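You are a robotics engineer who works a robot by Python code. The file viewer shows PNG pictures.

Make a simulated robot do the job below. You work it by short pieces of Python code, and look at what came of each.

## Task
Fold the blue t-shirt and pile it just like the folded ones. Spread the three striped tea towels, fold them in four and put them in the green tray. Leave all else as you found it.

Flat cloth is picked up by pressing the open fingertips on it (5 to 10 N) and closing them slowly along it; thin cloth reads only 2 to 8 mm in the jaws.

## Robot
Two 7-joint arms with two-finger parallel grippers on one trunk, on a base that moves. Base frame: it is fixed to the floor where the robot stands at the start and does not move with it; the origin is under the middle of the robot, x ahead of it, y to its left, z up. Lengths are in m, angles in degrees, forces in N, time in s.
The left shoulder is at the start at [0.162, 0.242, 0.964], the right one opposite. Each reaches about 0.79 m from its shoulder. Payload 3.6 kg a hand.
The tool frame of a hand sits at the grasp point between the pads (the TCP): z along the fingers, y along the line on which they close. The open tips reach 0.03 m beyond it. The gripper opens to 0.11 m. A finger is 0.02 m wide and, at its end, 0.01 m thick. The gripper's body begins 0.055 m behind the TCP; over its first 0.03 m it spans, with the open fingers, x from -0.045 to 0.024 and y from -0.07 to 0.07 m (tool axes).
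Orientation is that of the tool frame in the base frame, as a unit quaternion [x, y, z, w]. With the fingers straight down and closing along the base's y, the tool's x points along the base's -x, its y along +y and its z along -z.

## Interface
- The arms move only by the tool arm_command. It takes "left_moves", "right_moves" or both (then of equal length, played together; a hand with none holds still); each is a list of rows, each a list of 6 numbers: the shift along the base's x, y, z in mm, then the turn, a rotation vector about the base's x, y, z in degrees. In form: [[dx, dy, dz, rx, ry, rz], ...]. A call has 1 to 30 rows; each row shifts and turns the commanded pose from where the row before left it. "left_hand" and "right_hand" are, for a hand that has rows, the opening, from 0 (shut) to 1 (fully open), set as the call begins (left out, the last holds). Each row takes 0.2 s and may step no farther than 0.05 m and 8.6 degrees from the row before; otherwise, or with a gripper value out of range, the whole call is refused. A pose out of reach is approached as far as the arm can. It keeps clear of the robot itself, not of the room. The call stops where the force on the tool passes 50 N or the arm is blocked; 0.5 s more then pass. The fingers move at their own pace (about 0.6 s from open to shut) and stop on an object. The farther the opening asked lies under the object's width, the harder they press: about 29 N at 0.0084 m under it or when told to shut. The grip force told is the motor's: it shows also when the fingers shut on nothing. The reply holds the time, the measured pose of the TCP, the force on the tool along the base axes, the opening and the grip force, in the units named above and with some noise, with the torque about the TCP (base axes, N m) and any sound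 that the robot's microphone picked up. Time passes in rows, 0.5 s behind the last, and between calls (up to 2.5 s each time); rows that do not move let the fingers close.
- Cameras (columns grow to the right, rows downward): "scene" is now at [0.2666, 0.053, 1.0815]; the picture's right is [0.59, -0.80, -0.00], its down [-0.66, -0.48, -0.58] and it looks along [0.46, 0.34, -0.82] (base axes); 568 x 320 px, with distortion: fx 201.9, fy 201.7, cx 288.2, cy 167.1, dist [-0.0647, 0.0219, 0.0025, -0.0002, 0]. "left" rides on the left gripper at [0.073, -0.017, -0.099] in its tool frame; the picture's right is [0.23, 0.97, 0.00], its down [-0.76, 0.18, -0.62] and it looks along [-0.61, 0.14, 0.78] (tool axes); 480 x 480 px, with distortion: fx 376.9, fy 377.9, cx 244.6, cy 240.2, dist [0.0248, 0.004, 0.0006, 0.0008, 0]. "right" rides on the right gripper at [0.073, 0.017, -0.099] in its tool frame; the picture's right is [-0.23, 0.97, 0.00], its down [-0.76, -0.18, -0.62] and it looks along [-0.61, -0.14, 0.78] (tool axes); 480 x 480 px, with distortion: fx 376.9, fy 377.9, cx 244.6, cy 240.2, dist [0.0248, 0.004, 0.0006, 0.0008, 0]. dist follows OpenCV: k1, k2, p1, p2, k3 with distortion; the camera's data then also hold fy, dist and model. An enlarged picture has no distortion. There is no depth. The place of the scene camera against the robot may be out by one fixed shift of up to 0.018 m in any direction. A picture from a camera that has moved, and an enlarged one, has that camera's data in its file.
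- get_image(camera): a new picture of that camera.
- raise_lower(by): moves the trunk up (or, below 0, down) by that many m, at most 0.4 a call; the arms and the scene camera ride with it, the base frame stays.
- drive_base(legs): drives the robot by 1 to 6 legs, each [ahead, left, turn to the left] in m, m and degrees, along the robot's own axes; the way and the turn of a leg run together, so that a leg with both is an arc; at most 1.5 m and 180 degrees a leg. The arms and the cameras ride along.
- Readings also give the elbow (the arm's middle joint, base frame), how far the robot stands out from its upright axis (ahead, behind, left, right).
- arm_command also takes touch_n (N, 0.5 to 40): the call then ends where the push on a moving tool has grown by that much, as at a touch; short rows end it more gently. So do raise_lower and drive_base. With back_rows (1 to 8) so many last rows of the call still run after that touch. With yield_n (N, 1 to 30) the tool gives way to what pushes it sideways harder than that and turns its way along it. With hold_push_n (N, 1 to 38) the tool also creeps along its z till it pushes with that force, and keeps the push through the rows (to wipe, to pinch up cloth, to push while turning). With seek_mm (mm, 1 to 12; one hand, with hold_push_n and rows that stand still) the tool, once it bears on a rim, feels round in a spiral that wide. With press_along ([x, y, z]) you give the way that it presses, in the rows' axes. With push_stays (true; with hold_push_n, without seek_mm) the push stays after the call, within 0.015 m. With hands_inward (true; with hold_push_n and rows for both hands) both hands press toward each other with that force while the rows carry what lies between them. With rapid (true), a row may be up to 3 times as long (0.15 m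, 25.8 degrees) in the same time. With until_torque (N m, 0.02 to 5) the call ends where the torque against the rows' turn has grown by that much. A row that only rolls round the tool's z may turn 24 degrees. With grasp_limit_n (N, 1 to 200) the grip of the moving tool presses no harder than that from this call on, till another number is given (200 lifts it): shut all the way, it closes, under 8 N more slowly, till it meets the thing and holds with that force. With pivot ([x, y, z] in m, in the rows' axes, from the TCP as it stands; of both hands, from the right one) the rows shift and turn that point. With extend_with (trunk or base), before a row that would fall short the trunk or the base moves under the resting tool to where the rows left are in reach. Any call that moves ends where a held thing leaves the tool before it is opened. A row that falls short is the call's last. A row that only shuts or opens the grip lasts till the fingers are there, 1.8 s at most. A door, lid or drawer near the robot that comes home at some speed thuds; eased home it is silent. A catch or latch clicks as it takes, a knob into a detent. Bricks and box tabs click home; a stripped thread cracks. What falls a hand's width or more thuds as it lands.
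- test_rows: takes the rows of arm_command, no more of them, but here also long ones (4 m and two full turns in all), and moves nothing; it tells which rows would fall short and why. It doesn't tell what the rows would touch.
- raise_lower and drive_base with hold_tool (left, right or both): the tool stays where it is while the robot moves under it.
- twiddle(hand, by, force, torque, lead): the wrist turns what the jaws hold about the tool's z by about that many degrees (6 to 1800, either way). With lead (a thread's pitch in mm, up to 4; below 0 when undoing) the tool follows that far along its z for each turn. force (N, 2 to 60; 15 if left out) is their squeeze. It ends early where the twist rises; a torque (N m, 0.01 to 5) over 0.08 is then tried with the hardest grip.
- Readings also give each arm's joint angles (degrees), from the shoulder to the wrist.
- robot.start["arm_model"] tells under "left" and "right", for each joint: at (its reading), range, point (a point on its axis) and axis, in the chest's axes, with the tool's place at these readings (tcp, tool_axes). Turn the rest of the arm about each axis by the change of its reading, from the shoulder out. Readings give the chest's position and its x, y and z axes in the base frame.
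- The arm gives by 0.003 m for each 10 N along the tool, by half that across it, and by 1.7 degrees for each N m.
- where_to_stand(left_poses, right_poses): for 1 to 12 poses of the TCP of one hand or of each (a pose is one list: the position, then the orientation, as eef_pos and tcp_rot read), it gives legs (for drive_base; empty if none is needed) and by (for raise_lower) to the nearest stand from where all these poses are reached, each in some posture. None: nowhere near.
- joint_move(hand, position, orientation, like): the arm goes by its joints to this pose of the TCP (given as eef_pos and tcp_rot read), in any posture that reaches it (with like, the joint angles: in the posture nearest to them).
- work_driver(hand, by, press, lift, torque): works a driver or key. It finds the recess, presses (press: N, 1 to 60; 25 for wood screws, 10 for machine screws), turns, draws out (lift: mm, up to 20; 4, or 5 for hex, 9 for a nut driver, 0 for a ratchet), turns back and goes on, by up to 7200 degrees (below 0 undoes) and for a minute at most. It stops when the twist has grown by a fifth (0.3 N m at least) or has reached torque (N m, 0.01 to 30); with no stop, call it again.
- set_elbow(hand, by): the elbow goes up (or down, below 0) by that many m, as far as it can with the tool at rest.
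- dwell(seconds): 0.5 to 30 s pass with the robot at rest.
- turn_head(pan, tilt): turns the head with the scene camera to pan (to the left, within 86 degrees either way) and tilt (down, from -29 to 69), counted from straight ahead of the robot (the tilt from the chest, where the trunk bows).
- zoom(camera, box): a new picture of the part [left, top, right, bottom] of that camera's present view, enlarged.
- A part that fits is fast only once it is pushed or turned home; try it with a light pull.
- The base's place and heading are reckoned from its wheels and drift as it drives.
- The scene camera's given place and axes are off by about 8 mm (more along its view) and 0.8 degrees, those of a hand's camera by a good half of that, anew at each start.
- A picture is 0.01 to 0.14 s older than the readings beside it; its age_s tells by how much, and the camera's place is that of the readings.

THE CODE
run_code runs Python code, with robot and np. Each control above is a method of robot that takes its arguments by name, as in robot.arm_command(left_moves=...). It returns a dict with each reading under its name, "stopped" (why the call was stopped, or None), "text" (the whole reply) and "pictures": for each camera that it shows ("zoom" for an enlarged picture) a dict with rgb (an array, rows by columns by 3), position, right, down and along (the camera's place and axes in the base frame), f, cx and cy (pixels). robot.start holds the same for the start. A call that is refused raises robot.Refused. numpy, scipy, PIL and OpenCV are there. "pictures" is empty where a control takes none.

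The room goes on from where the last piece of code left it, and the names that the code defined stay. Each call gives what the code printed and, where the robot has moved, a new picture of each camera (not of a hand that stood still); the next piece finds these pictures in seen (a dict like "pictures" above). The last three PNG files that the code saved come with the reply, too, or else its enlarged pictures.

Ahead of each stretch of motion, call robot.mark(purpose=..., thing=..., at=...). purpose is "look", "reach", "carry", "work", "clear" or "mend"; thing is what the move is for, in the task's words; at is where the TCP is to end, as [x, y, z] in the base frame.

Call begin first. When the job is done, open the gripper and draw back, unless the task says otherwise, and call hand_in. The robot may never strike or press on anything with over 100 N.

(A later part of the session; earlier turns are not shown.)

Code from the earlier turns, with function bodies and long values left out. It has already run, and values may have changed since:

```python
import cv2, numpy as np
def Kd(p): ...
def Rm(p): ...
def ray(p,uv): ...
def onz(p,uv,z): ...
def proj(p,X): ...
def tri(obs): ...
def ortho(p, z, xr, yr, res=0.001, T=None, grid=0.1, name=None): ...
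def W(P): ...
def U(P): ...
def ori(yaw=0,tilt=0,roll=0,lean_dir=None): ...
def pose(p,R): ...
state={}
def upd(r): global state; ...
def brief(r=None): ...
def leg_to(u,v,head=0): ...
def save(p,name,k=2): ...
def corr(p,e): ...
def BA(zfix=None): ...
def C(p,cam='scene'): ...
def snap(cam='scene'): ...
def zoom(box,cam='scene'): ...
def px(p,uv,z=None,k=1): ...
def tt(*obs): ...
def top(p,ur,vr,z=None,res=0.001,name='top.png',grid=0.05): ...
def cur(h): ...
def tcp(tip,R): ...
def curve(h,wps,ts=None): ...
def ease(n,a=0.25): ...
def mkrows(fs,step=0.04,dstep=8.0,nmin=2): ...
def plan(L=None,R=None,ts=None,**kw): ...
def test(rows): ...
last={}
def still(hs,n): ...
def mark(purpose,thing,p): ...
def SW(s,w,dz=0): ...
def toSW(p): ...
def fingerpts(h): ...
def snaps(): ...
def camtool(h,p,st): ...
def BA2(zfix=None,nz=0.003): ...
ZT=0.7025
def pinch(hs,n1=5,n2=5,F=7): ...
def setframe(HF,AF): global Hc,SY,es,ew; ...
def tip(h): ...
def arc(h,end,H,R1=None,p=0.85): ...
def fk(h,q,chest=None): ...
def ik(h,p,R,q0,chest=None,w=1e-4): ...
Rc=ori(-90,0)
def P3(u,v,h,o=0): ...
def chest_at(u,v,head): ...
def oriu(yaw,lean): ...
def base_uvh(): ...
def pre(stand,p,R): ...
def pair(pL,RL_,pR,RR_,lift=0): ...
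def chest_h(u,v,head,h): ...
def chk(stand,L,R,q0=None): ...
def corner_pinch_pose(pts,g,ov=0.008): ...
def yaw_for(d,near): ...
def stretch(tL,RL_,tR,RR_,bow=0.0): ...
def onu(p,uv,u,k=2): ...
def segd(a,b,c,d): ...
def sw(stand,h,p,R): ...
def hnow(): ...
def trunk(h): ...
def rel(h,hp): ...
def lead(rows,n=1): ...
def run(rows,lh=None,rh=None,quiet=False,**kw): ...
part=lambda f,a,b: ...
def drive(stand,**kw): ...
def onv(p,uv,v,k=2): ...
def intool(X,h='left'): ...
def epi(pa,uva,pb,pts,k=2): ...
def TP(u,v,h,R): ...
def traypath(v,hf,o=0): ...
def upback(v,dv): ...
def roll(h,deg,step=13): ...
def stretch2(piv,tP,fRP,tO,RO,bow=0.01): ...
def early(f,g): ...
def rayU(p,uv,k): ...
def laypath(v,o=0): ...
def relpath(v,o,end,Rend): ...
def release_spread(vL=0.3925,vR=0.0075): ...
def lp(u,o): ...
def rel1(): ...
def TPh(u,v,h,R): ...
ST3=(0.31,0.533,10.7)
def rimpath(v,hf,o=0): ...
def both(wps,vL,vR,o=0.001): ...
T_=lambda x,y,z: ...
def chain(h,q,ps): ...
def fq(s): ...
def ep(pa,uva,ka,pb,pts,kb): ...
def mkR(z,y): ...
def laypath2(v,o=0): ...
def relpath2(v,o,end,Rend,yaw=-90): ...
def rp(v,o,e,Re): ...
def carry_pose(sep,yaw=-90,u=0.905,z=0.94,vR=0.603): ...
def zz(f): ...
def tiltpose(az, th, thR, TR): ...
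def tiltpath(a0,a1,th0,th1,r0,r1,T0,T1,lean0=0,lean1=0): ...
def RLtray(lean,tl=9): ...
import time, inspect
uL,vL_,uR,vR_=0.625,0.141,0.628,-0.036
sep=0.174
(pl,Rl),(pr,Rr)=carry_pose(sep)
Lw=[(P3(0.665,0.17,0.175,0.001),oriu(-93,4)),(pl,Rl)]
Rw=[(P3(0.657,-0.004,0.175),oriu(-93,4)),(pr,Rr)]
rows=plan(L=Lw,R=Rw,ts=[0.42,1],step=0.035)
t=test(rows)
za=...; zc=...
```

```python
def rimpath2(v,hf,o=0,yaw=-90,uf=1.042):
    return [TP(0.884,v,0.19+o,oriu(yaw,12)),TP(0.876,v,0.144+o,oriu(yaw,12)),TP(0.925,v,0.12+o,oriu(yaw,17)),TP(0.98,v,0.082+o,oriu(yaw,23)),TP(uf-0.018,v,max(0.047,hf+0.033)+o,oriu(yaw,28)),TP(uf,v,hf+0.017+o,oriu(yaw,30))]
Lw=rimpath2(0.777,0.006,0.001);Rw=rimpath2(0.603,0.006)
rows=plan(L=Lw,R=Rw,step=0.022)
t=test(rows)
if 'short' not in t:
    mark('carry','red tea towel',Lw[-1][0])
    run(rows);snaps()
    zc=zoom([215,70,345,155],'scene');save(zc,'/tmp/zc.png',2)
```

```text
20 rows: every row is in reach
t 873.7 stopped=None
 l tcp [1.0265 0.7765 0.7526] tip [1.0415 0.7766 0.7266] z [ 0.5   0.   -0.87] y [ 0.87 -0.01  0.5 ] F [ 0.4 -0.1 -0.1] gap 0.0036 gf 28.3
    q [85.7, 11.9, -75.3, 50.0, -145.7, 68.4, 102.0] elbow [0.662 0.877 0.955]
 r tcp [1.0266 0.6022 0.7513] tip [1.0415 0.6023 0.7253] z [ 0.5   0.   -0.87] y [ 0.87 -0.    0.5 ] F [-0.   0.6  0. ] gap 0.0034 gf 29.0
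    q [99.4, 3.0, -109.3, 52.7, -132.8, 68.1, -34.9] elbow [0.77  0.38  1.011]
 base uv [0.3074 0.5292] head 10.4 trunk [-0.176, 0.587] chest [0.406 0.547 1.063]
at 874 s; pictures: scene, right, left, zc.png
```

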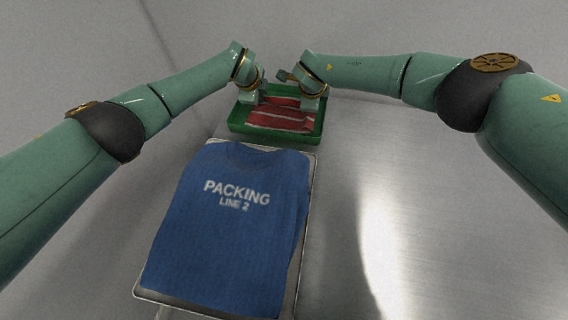

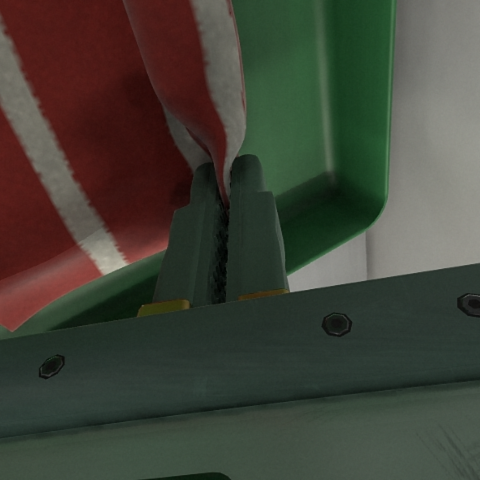

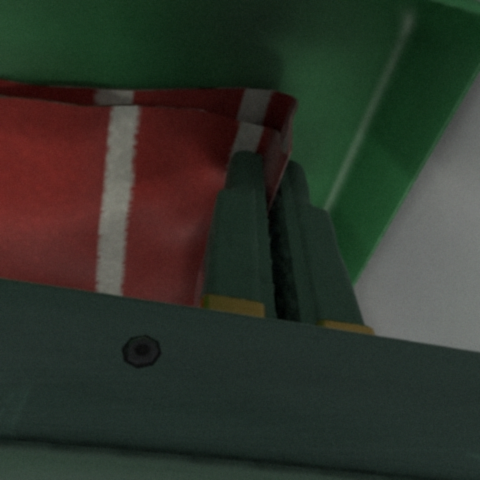

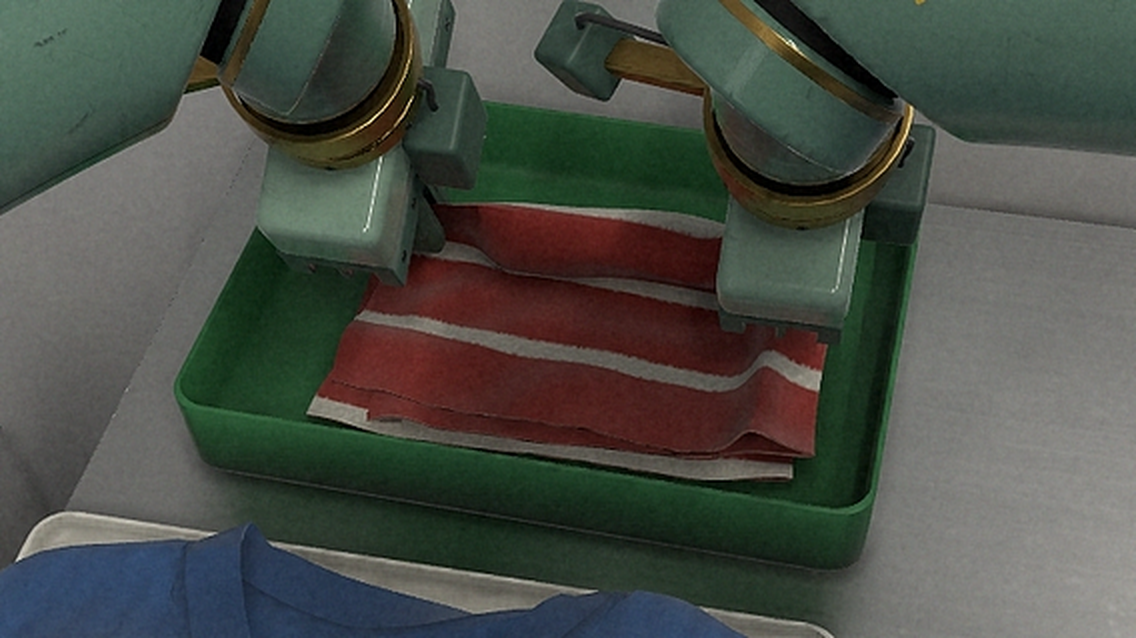

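```python
def trayrel(v,hf,o=0,yaw=-90):
    return [TP(1.058,v,hf+0.021+o,oriu(yaw,30)),TP(1.073,v,hf+0.026+o,oriu(yaw,31)),TP(1.068,v,hf+0.07+o,oriu(yaw,31))]
Lw=trayrel(0.777,0.006,0.001)+[TP(0.97,0.83,0.19,oriu(-90,20))];Rw=trayrel(0.603,0.006)+[TP(0.97,0.52,0.19,oriu(-90,20))]
rows=lead(plan(L=Lw,R=Rw,ts=[0.17,0.33,0.55,1],step=0.04,nmin=11),2)
t=test(rows)
if 'short' not in t:
    mark('clear','red tea towel',Lw[-1][0])
    run(rows,lh=0.22,rh=0.22);snaps()
    zc=zoom([215,70,345,155],'scene');save(zc,'/tmp/zc.png',2)
    top(zc,(0.87,1.14),(0.53,0.87),z=0.716,res=0.0004,name='/tmp/top.png')
```

```text
15 rows: every row is in reach
t 877.6 stopped=None
 l tcp [0.9604 0.8296 0.9202] tip [0.9708 0.8296 0.8921] z [ 0.35  0.   -0.94] y [0.94 0.01 0.35] F [ 0.8  0.2 -0.1] gap 0.0237 gf 0.0
    q [104.1, 28.6, -78.1, 73.2, -136.8, 99.6, 93.1] elbow [0.64  0.962 1.053]
 r tcp [0.9595 0.5205 0.921 ] tip [0.9698 0.5205 0.8928] z [ 0.34 -0.   -0.94] y [0.94 0.   0.34] F [ 0.5  0.5 -0.5] gap 0.0244 gf 0.0
    q [122.9, 24.5, -106.5, 87.0, -120.2, 89.8, -43.2] elbow [0.767 0.262 1.134]
 base uv [0.3074 0.5292] head 10.4 trunk [-0.176, 0.587] chest [0.406 0.547 1.063]
at 878 s; pictures: scene, right, left, zc.png, top.png
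```

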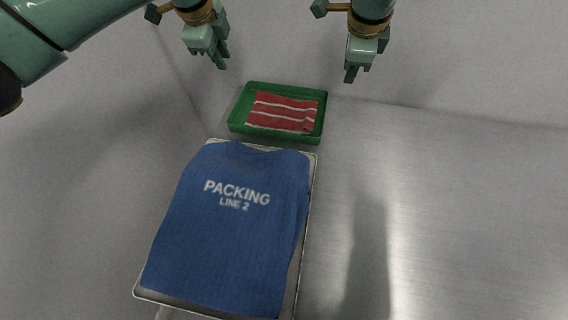

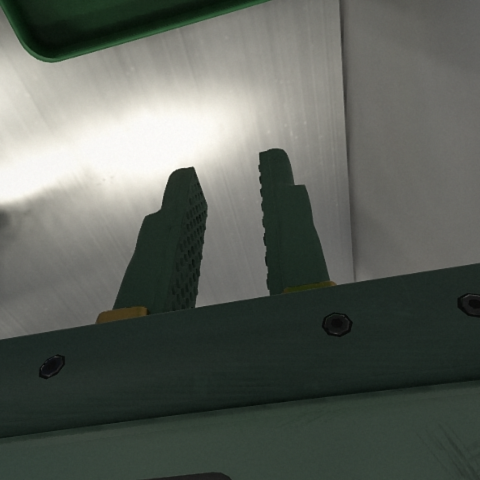

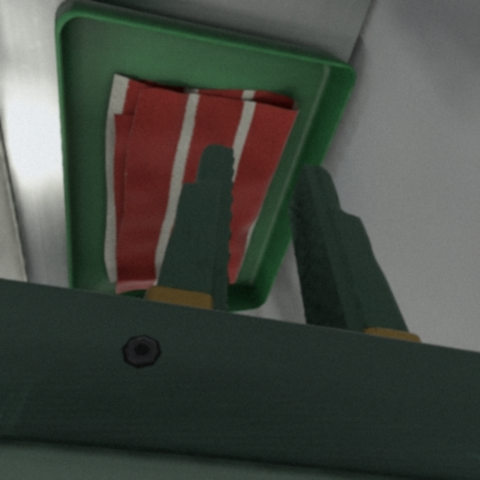

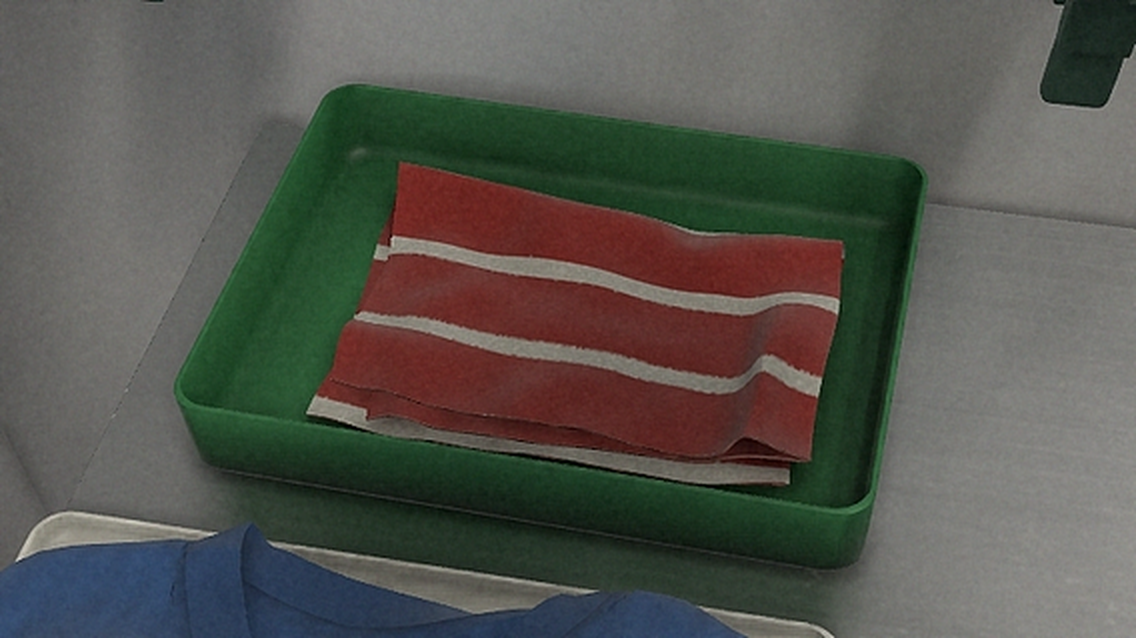

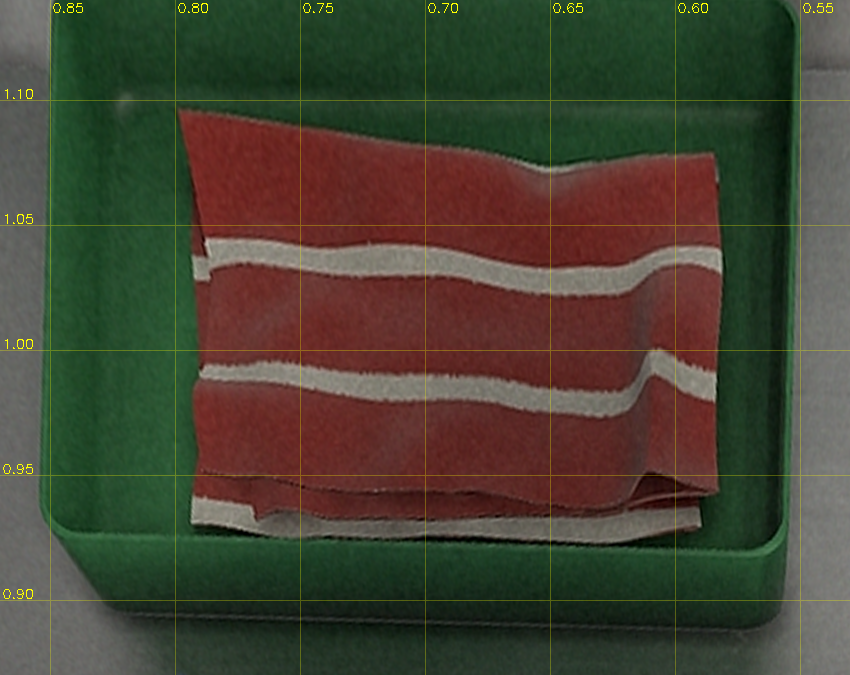

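```python
print([l for l in state['text'].split('\n') if 'stand' in l] if 'text' in state else [k for k in state])
for st in [(0.24,0.02,-24),(0.26,0.02,-20),(0.28,0.03,-22)]:
    chk(st+(0.09,),[TP(0.715,-0.30,0,ori(-90))],[TP(0.715,-0.43,0,ori(-90)),TP(0.94,-0.46,0,ori(-90))])
```

```text
['stands out: [0.73, 0.32, 0.44, 0.42]']
(0.24, 0.02, -24, 0.09) l [ 0.72 -0.3   0.73] [  86.  -14.  -81.   46. -146.  104.  142.] err 0.0000 elbow [ 0.66 -0.02  0.96]
(0.24, 0.02, -24, 0.09) r [ 0.72 -0.43  0.73] [ 103.   31. -111.   74. -109.   80.  -94.] err 0.0000 elbow [ 0.45 -0.49  1.03]
(0.24, 0.02, -24, 0.09) r [ 0.94 -0.46  0.73] [  96.   -2. -102.   11. -104.   79. -123.] err 0.1100 elbow [ 0.55 -0.34  0.99]
(0.26, 0.02, -20, 0.09) l [ 0.72 -0.3   0.73] [  85.  -22.  -83.   40. -146.  102.  141.] err 0.0000 elbow [ 0.65 -0.02  0.96]
(0.26, 0.02, -20, 0.09) r [ 0.72 -0.43  0.73] [ 106.   41. -114.   86. -110.   77.  -88.] err 0.0000 elbow [ 0.46 -0.51  1.04]
(0.26, 0.02, -20, 0.09) r [ 0.94 -0.46  0.73] [  96.    3. -105.   11. -101.   82. -126.] err 0.0792 elbow [ 0.58 -0.34  0.99]
(0.28, 0.03, -22, 0.09) l [ 0.72 -0.3   0.73] [  84.  -20.  -83.   46. -148.  104.  145.] err 0.0000 elbow [ 0.68 -0.01  0.95]
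(0.28, 0.03, -22, 0.09) r [ 0.72 -0.43  0.73] [ 106.   42. -115.   87. -111.   77.  -88.] err 0.0000 elbow [ 0.46 -0.51  1.04]
(0.28, 0.03, -22, 0.09) r [ 0.94 -0.46  0.73] [  96.    2. -105.   11. -101.   83. -127.] err 0.0732 elbow [ 0.59 -0.34  0.99]
at 878 s; pictures: none, as the robot has not moved
```

```python
ST4=(0.25,0.015,-27)
print(leg_to(*ST4))
mark('reach','grey tea towel',[0.78,-0.37,0.92])
drive(ST4);brief();snaps()
save(last['scene'],'/tmp/s.png',2)
```

```text
[0.017702274501732243, -0.5264199989966515, -37.4]
drive [  0.248   0.02  -27.5  ] None
t 881.2 stopped=None
 l tcp [ 0.949  -0.1467  0.9204] tip [ 0.9571 -0.153   0.8922] z [ 0.27 -0.21 -0.94] y [ 0.75 -0.57  0.34] F [ 0.4 -0.3 -0.1] gap 0.0237 gf 0.0
    q [104.2, 28.6, -78.2, 73.1, -136.7, 99.7, 93.0] elbow [0.779 0.154 1.053]
 r tcp [ 0.7585 -0.3912  0.9212] tip [ 0.7666 -0.3976  0.893 ] z [ 0.27 -0.21 -0.94] y [ 0.74 -0.58  0.34] F [ 0.7  0.3 -0.1] gap 0.0244 gf 0.2
    q [122.9, 24.5, -106.5, 86.8, -120.1, 89.9, -43.3] elbow [ 0.448 -0.476  1.134]
 base uv [0.2484 0.0198] head -27.5 trunk [-0.176, 0.587] chest [ 0.339 -0.029  1.063]
at 881 s; pictures: scene, right, left, s.png
```

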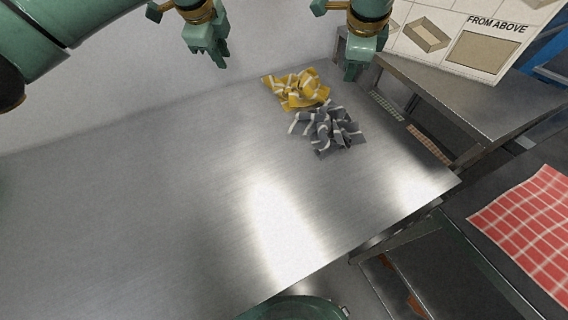

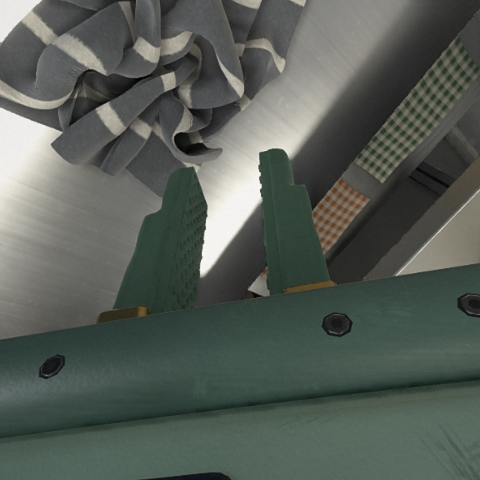

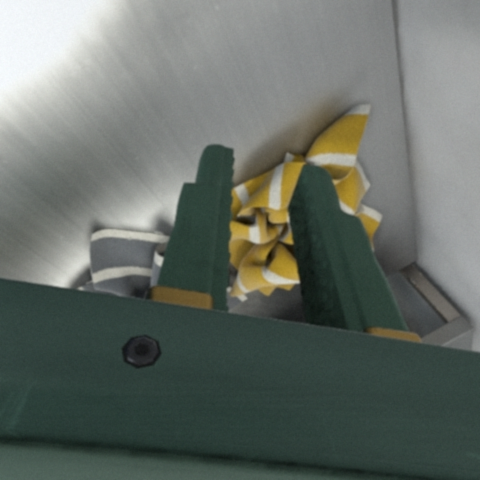

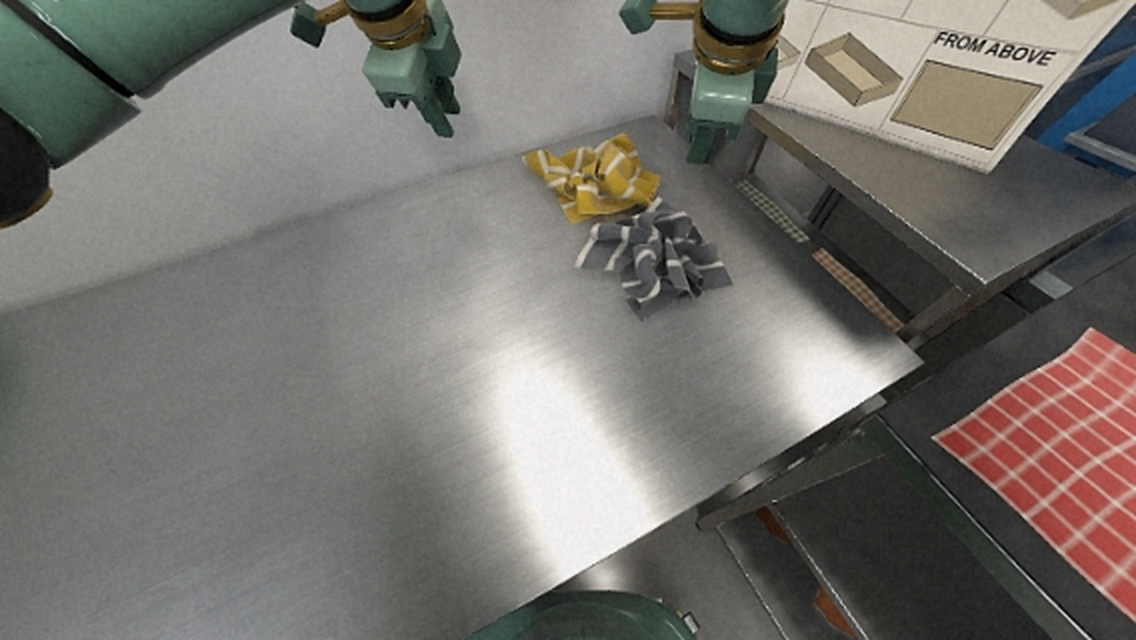

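```python
zg=zoom([275,95,385,165],'scene');save(zg,'/tmp/zg.png',2)
top(zg,(0.64,0.94),(-0.52,-0.19),z=ZT+0.004,res=0.00035,name='/tmp/top.png')
zr=zoom([0,0,300,220],'right');save(zr,'/tmp/zr.png',2)
```

```text
at 881 s; pictures: zg.png, top.png, zr.png
```

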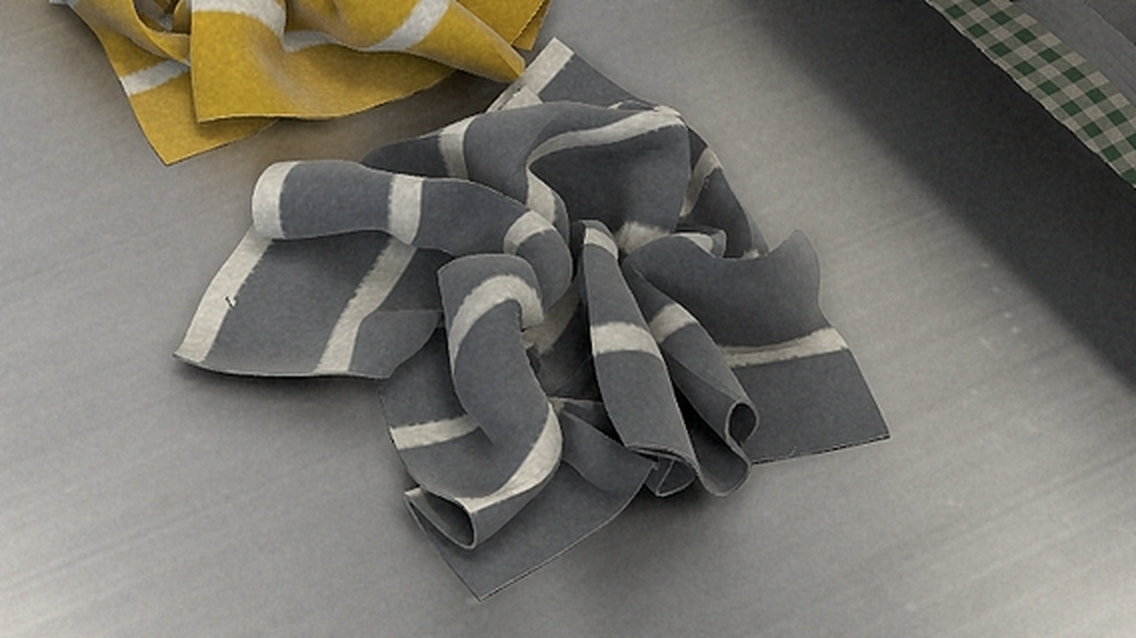

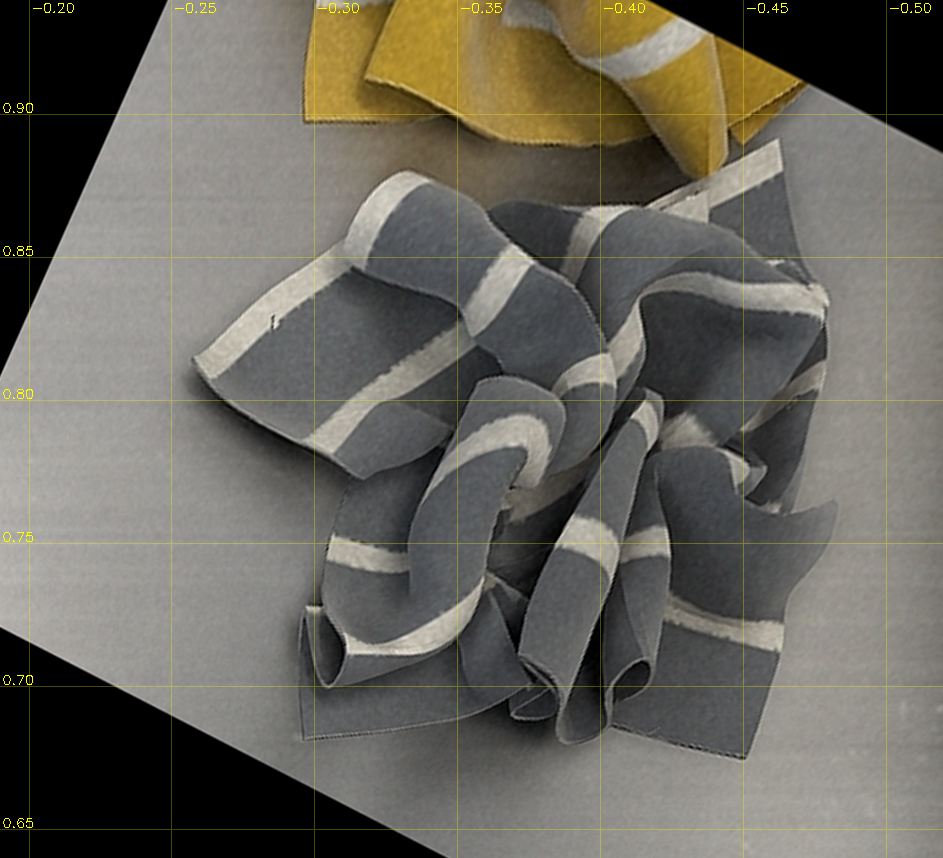

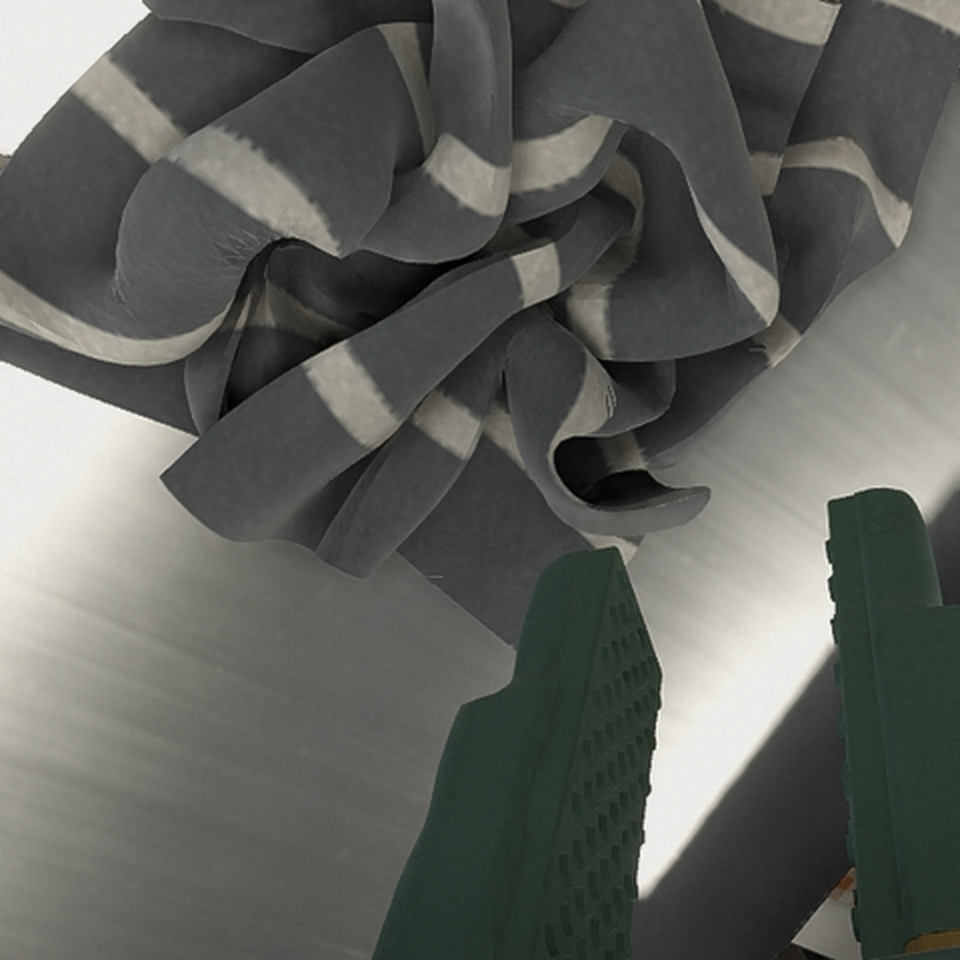

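```python
Lw=[TP(0.78,-0.22,0.14,oriu(-105,10)),TP(0.657,-0.30,0.04,ori(-88))]
Rw=[TP(0.73,-0.455,0.15,oriu(-118,10)),TP(0.705,-0.478,0.075,ori(-107))]
rows=plan(L=Lw,R=Rw,ts=[0.5,1],step=0.04)
t=test(rows)
if 'short' not in t:
    mark('reach','grey tea towel',Lw[-1][0])
    run(rows,lh=0.44,rh=0.41);snaps()
    top(last['left'],(0.62,0.80),(-0.40,-0.24),z=ZT+0.003,res=0.00025,name='/tmp/tl.png',grid=0.02)
    top(last['right'],(0.62,0.80),(-0.52,-0.36),z=ZT+0.003,res=0.00025,name='/tmp/tr.png',grid=0.02)
```

```text
13 rows: every row is in reach
t 884.2 stopped=None
 l tcp [ 0.6562 -0.3001  0.7722] tip [ 0.6563 -0.3001  0.7422] z [ 0.01 -0.   -1.  ] y [1.   0.03 0.01] F [ 0.2 -0.2 -0.2] gap 0.0486 gf 0.2
    q [87.6, -6.1, -83.4, 71.6, -147.4, 112.5, 158.9] elbow [ 0.697 -0.013  0.963]
 r tcp [ 0.7044 -0.4778  0.8082] tip [ 0.7044 -0.4778  0.7782] z [ 0. -0. -1.] y [ 0.96 -0.29  0.  ] F [ 0.5  0.4 -0.1] gap 0.0455 gf 0.0
    q [111.5, 32.0, -110.7, 73.5, -106.3, 88.1, -87.0] elbow [ 0.425 -0.507  1.073]
 base uv [0.2484 0.0199] head -27.5 trunk [-0.176, 0.587] chest [ 0.338 -0.029  1.063]
at 884 s; pictures: scene, right, left, tl.png, tr.png
```

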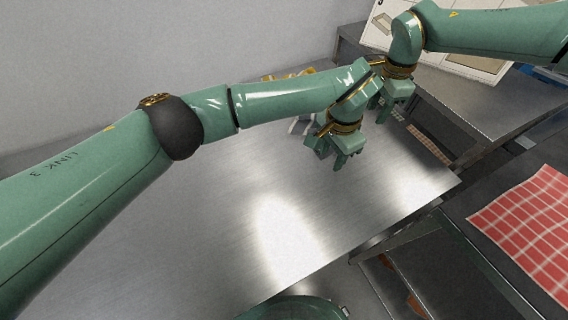

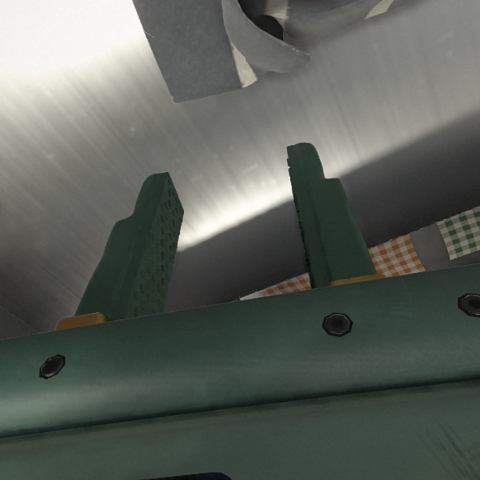

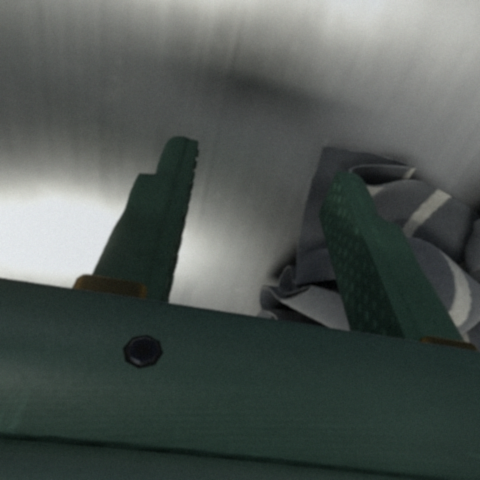

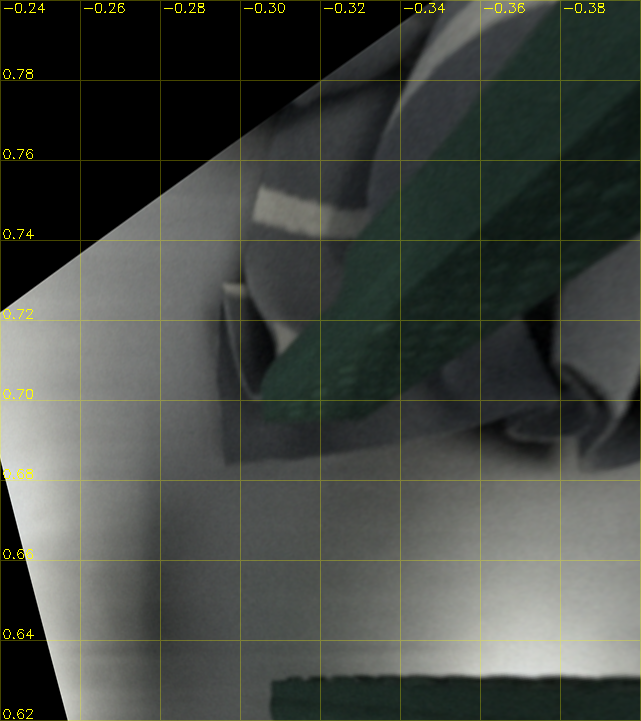

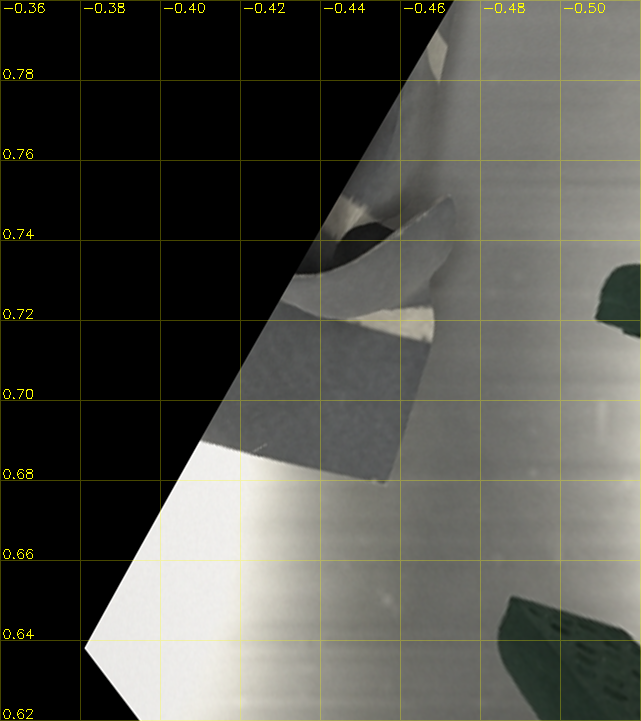

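```python
mark('work','grey tea towel',P3(0.60,-0.285,0))
rows=plan(L=[(P3(0.6585,-0.309,0.004,0.001),ori(-88))],step=0.02)
run(rows,quiet=True)
rows=lead(plan(L=[(cur('left')[0]+np.array([-0.058,0.022,0]),ori(-88))],step=0.016),3)
run(rows,hold_push_n=3)
snaps()
top(last['left'],(0.58,0.78),(-0.38,-0.22),z=ZT+0.003,res=0.00025,name='/tmp/tl.png',grid=0.02)
top(last['right'],(0.62,0.80),(-0.52,-0.36),z=ZT+0.003,res=0.00025,name='/tmp/tr.png',grid=0.02)
```

```text
t 887.0 stopped=None
 l tcp [ 0.6012 -0.2866  0.7299] tip [ 0.6012 -0.2867  0.6999] z [ 0. -0. -1.] y [1.   0.04 0.  ] F [ 1.4 -1.5  3.8] gap 0.0489 gf 1.0
    q [81.0, -6.5, -86.7, 78.8, -151.8, 110.7, 168.2] elbow [ 0.684 -0.009  0.928]
 r tcp [ 0.7048 -0.4781  0.8077] tip [ 0.7049 -0.4781  0.7777] z [ 0.  0. -1.] y [ 0.96 -0.29  0.  ] F [ 0.5  0.4 -0.2] gap 0.0455 gf 0.0
    q [111.4, 31.9, -110.7, 73.3, -106.2, 88.0, -87.0] elbow [ 0.425 -0.506  1.072]
 base uv [0.2484 0.0199] head -27.5 trunk [-0.176, 0.587] chest [ 0.338 -0.029  1.063]
at 887 s; pictures: scene, left, tl.png, tr.png
```

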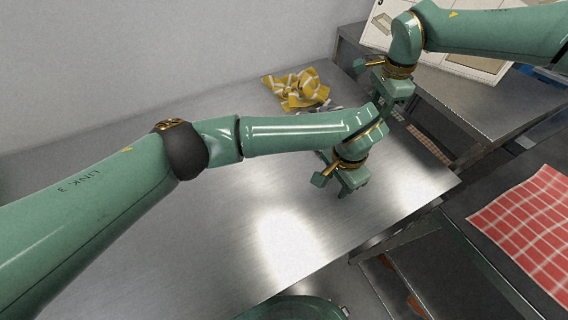

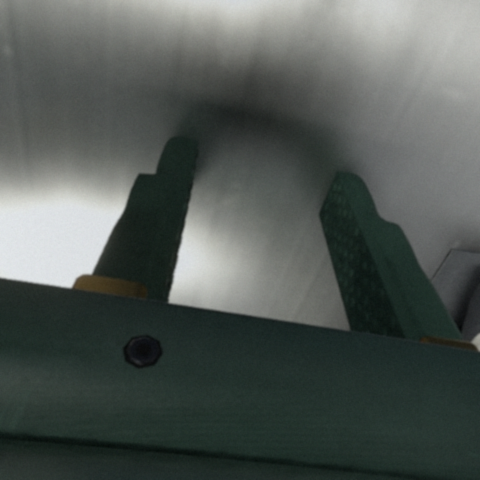

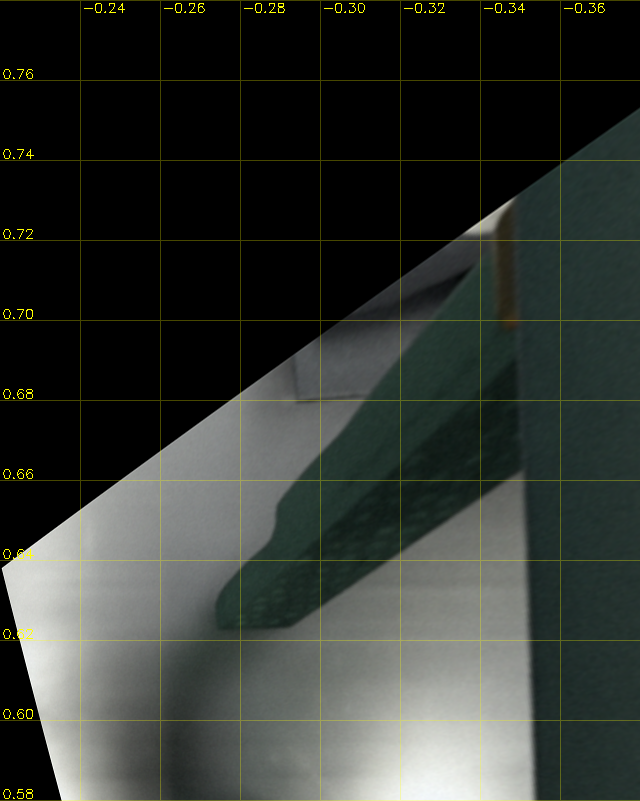

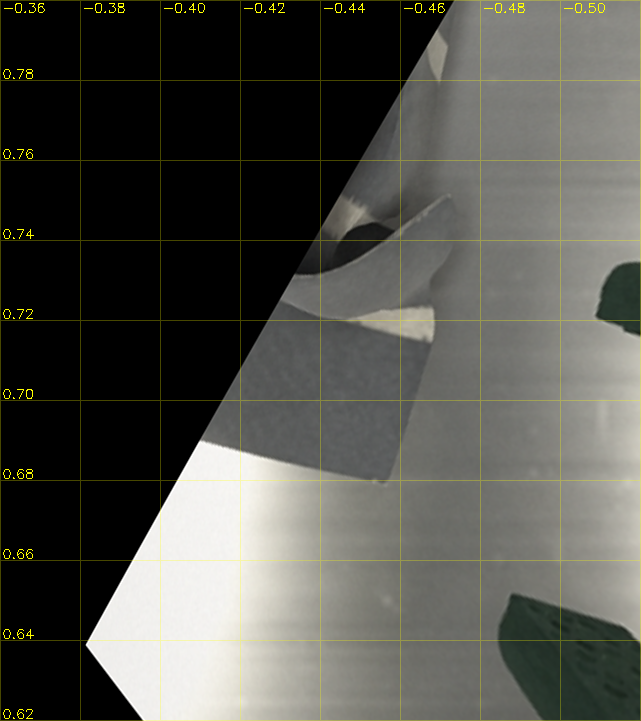

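```python
mark('mend','grey tea towel',P3(0.615,-0.285,0))
Lw=[(P3(0.622,-0.294,0.008),ori(-90)),(P3(0.66,-0.306,0.007),ori(-91)),(P3(0.669,-0.308,0.002),ori(-91))]
rows=plan(L=Lw,step=0.025)
run(rows,quiet=True)
run(still(['left'],3),hold_push_n=4,quiet=True);print(state['left_ft_force'],state['left_eef_pos'])
snaps();save(last['left'],'/tmp/l0.png',1)
rows=plan(L=[(cur('left')[0]+np.array([-0.055,0.022,0]),ori(-92))],step=0.018)
run(rows,hold_push_n=4)
snaps()
top(last['left'],(0.58,0.78),(-0.38,-0.22),z=ZT+0.003,res=0.00025,name='/tmp/tl.png',grid=0.02)
top(last['right'],(0.62,0.80),(-0.52,-0.36),z=ZT+0.003,res=0.00025,name='/tmp/tr.png',grid=0.02)
```

```text
[0.3, 0.3, 5.1] [0.7272, -0.1168, 0.7317]
t 890.5 stopped=None
 l tcp [ 0.6143 -0.2864  0.7314] tip [ 0.6144 -0.2863  0.7014] z [ 0.  0. -1.] y [ 1.   -0.04  0.  ] F [ 1.  -0.7  4.2] gap 0.0489 gf 1.1
    q [82.4, -5.8, -87.1, 77.6, -149.8, 109.5, 162.9] elbow [ 0.688 -0.007  0.935]
 r tcp [ 0.7046 -0.478   0.8079] tip [ 0.7047 -0.478   0.7779] z [ 0. -0. -1.] y [ 0.96 -0.29  0.  ] F [ 0.5  0.5 -0.1] gap 0.0455 gf 0.0
    q [111.4, 32.0, -110.7, 73.5, -106.3, 88.0, -86.9] elbow [ 0.425 -0.507  1.072]
 base uv [0.2484 0.0199] head -27.5 trunk [-0.176, 0.587] chest [ 0.338 -0.029  1.063]
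at 890 s; pictures: scene, left, l0.png, tl.png, tr.png
```

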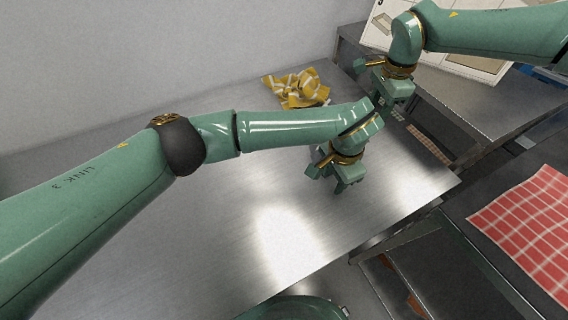

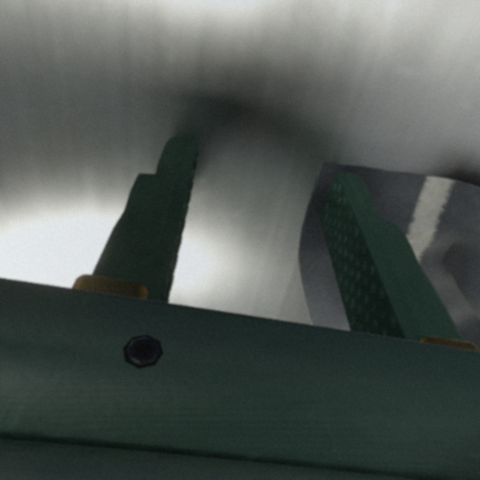

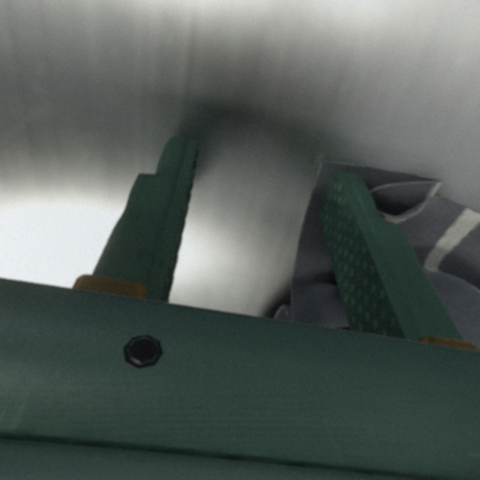

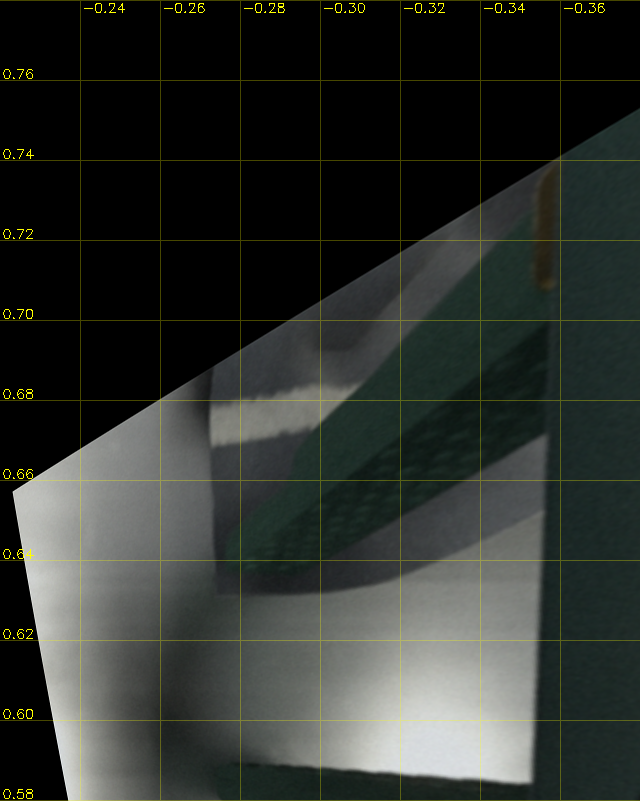

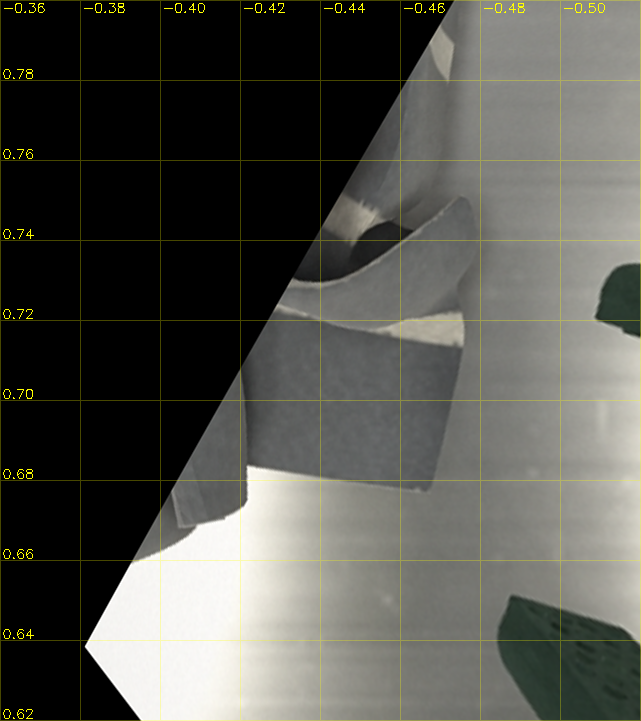

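```python
Lw=[(P3(0.628,-0.2865,0.012),ori(-92)),(P3(0.655,-0.2865,0.014),ori(-91)),(P3(0.666,-0.2865,0.003),ori(-90))]
Rw=[(P3(0.690,-0.463,0.04),ori(-104)),(P3(0.690,-0.457,0.013),ori(-102)),(P3(0.7035,-0.4585,0.003),ori(-102))]
rows=plan(L=Lw,R=Rw,ts=[0.35,0.7,1],step=0.02)
t=test(rows)
if 'short' not in t:
    mark('reach','grey tea towel',Lw[-1][0])
    run(rows,rh=0.38);snaps()
    top(last['left'],(0.58,0.78),(-0.38,-0.22),z=ZT+0.003,res=0.00025,name='/tmp/tl.png',grid=0.02)
    top(last['right'],(0.62,0.80),(-0.52,-0.36),z=ZT+0.003,res=0.00025,name='/tmp/tr.png',grid=0.02)
```

```text
7 rows: every row is in reach
t 892.2 stopped=None
 l tcp [ 0.6657 -0.2856  0.7339] tip [ 0.6654 -0.2858  0.7039] z [-0.01 -0.   -1.  ] y [ 1.   -0.   -0.01] F [ 0.2  0.2 -0.1] gap 0.0486 gf 0.2
    q [83.8, -3.3, -84.8, 71.8, -147.1, 107.5, 157.5] elbow [0.699 0.002 0.942]
 r tcp [ 0.7036 -0.4587  0.7352] tip [ 0.7035 -0.4586  0.7052] z [-0.  0. -1.] y [ 0.98 -0.21 -0.  ] F [ 0.6  0.2 -0.2] gap 0.0413 gf 0.2
    q [103.2, 29.0, -110.9, 71.3, -108.0, 80.5, -86.5] elbow [ 0.437 -0.497  1.032]
 base uv [0.2484 0.0199] head -27.5 trunk [-0.176, 0.587] chest [ 0.339 -0.029  1.063]
at 892 s; pictures: scene, right, left, tl.png, tr.png
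```

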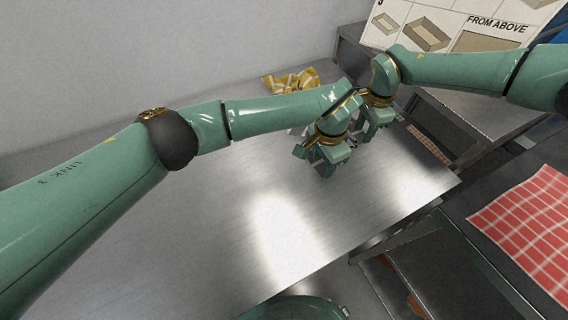

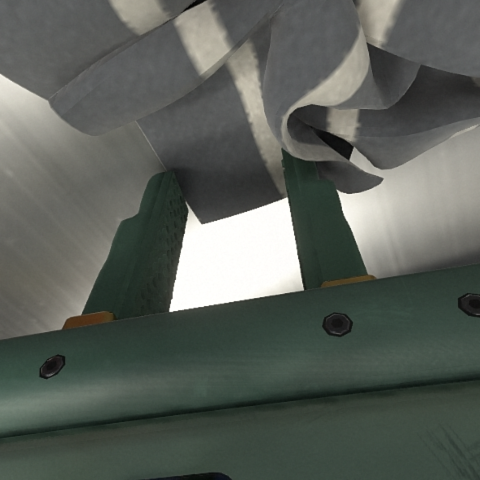

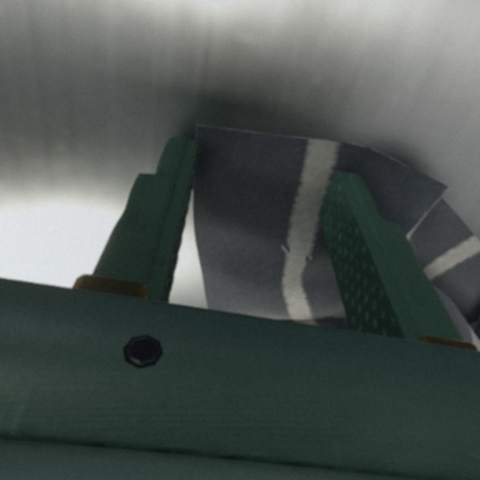

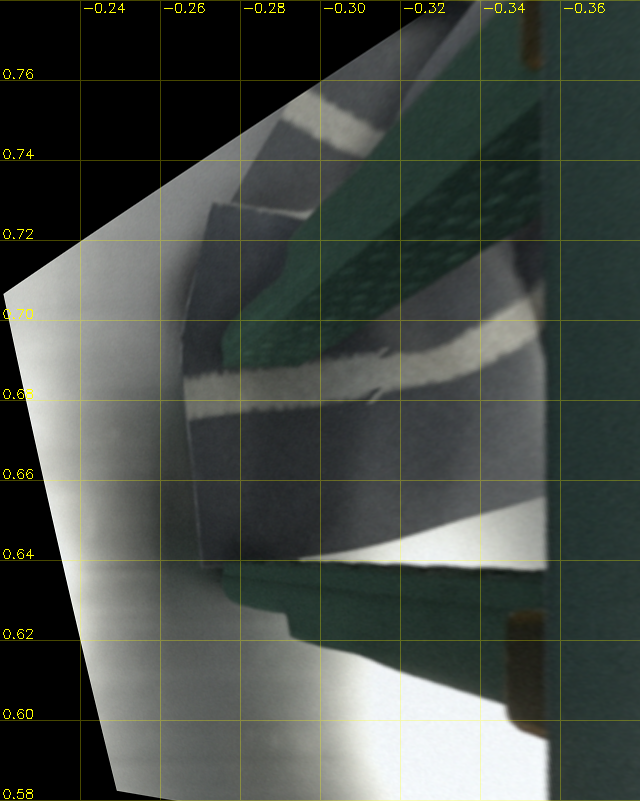

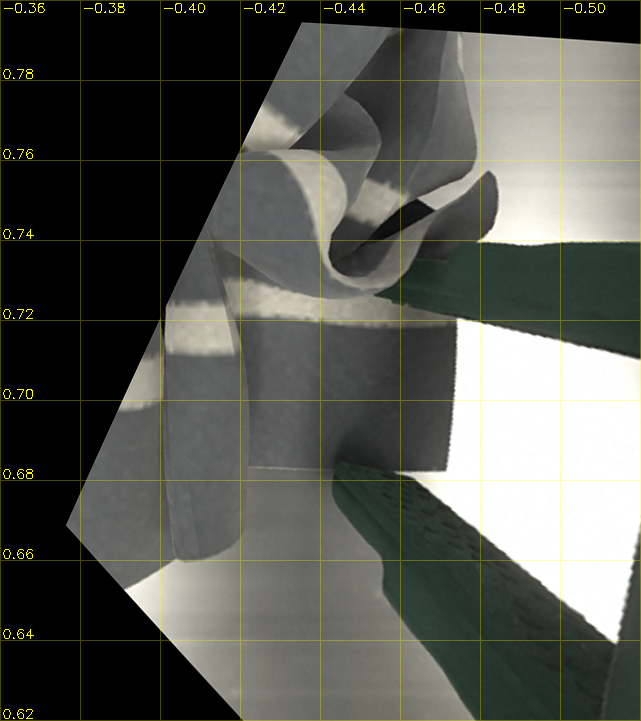

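```python
Lw=[(P3(0.669,-0.284,0.006),ori(-89)),(P3(0.6725,-0.2825,0.002),ori(-88))]
Rw=[(P3(0.707,-0.461,0.006),ori(-100)),(P3(0.7105,-0.4625,0.002),ori(-98))]
run(plan(L=Lw,R=Rw,ts=[0.5,1],nmin=3),quiet=True)
pinch(['left','right'],3,5,6);snaps()
```

```text
push [([1.4, 0.4, 6.9], 0.7319), ([-0.2, 0.5, 6.7], 0.7319)]
t 896.6 stopped=None
 l tcp [ 0.6725 -0.2826  0.732 ] tip [ 0.6726 -0.2826  0.702 ] z [ 0. -0. -1.] y [1.   0.04 0.  ] F [0.  0.8 5.3] gap 0.0023 gf 29.3
    q [83.6, -2.7, -84.8, 71.7, -147.9, 107.4, 159.1] elbow [0.701 0.006 0.941]
 r tcp [ 0.7109 -0.462   0.732 ] tip [ 0.7111 -0.462   0.702 ] z [ 0.01 -0.   -1.  ] y [ 0.99 -0.14  0.01] F [-0.6  0.4  7.1] gap 0.0026 gf 29.3
    q [102.5, 27.8, -110.8, 68.4, -107.3, 79.7, -92.1] elbow [ 0.442 -0.492  1.028]
 base uv [0.2483 0.02  ] head -27.5 trunk [-0.176, 0.587] chest [ 0.338 -0.028  1.063]
at 897 s; pictures: scene, right, left
```

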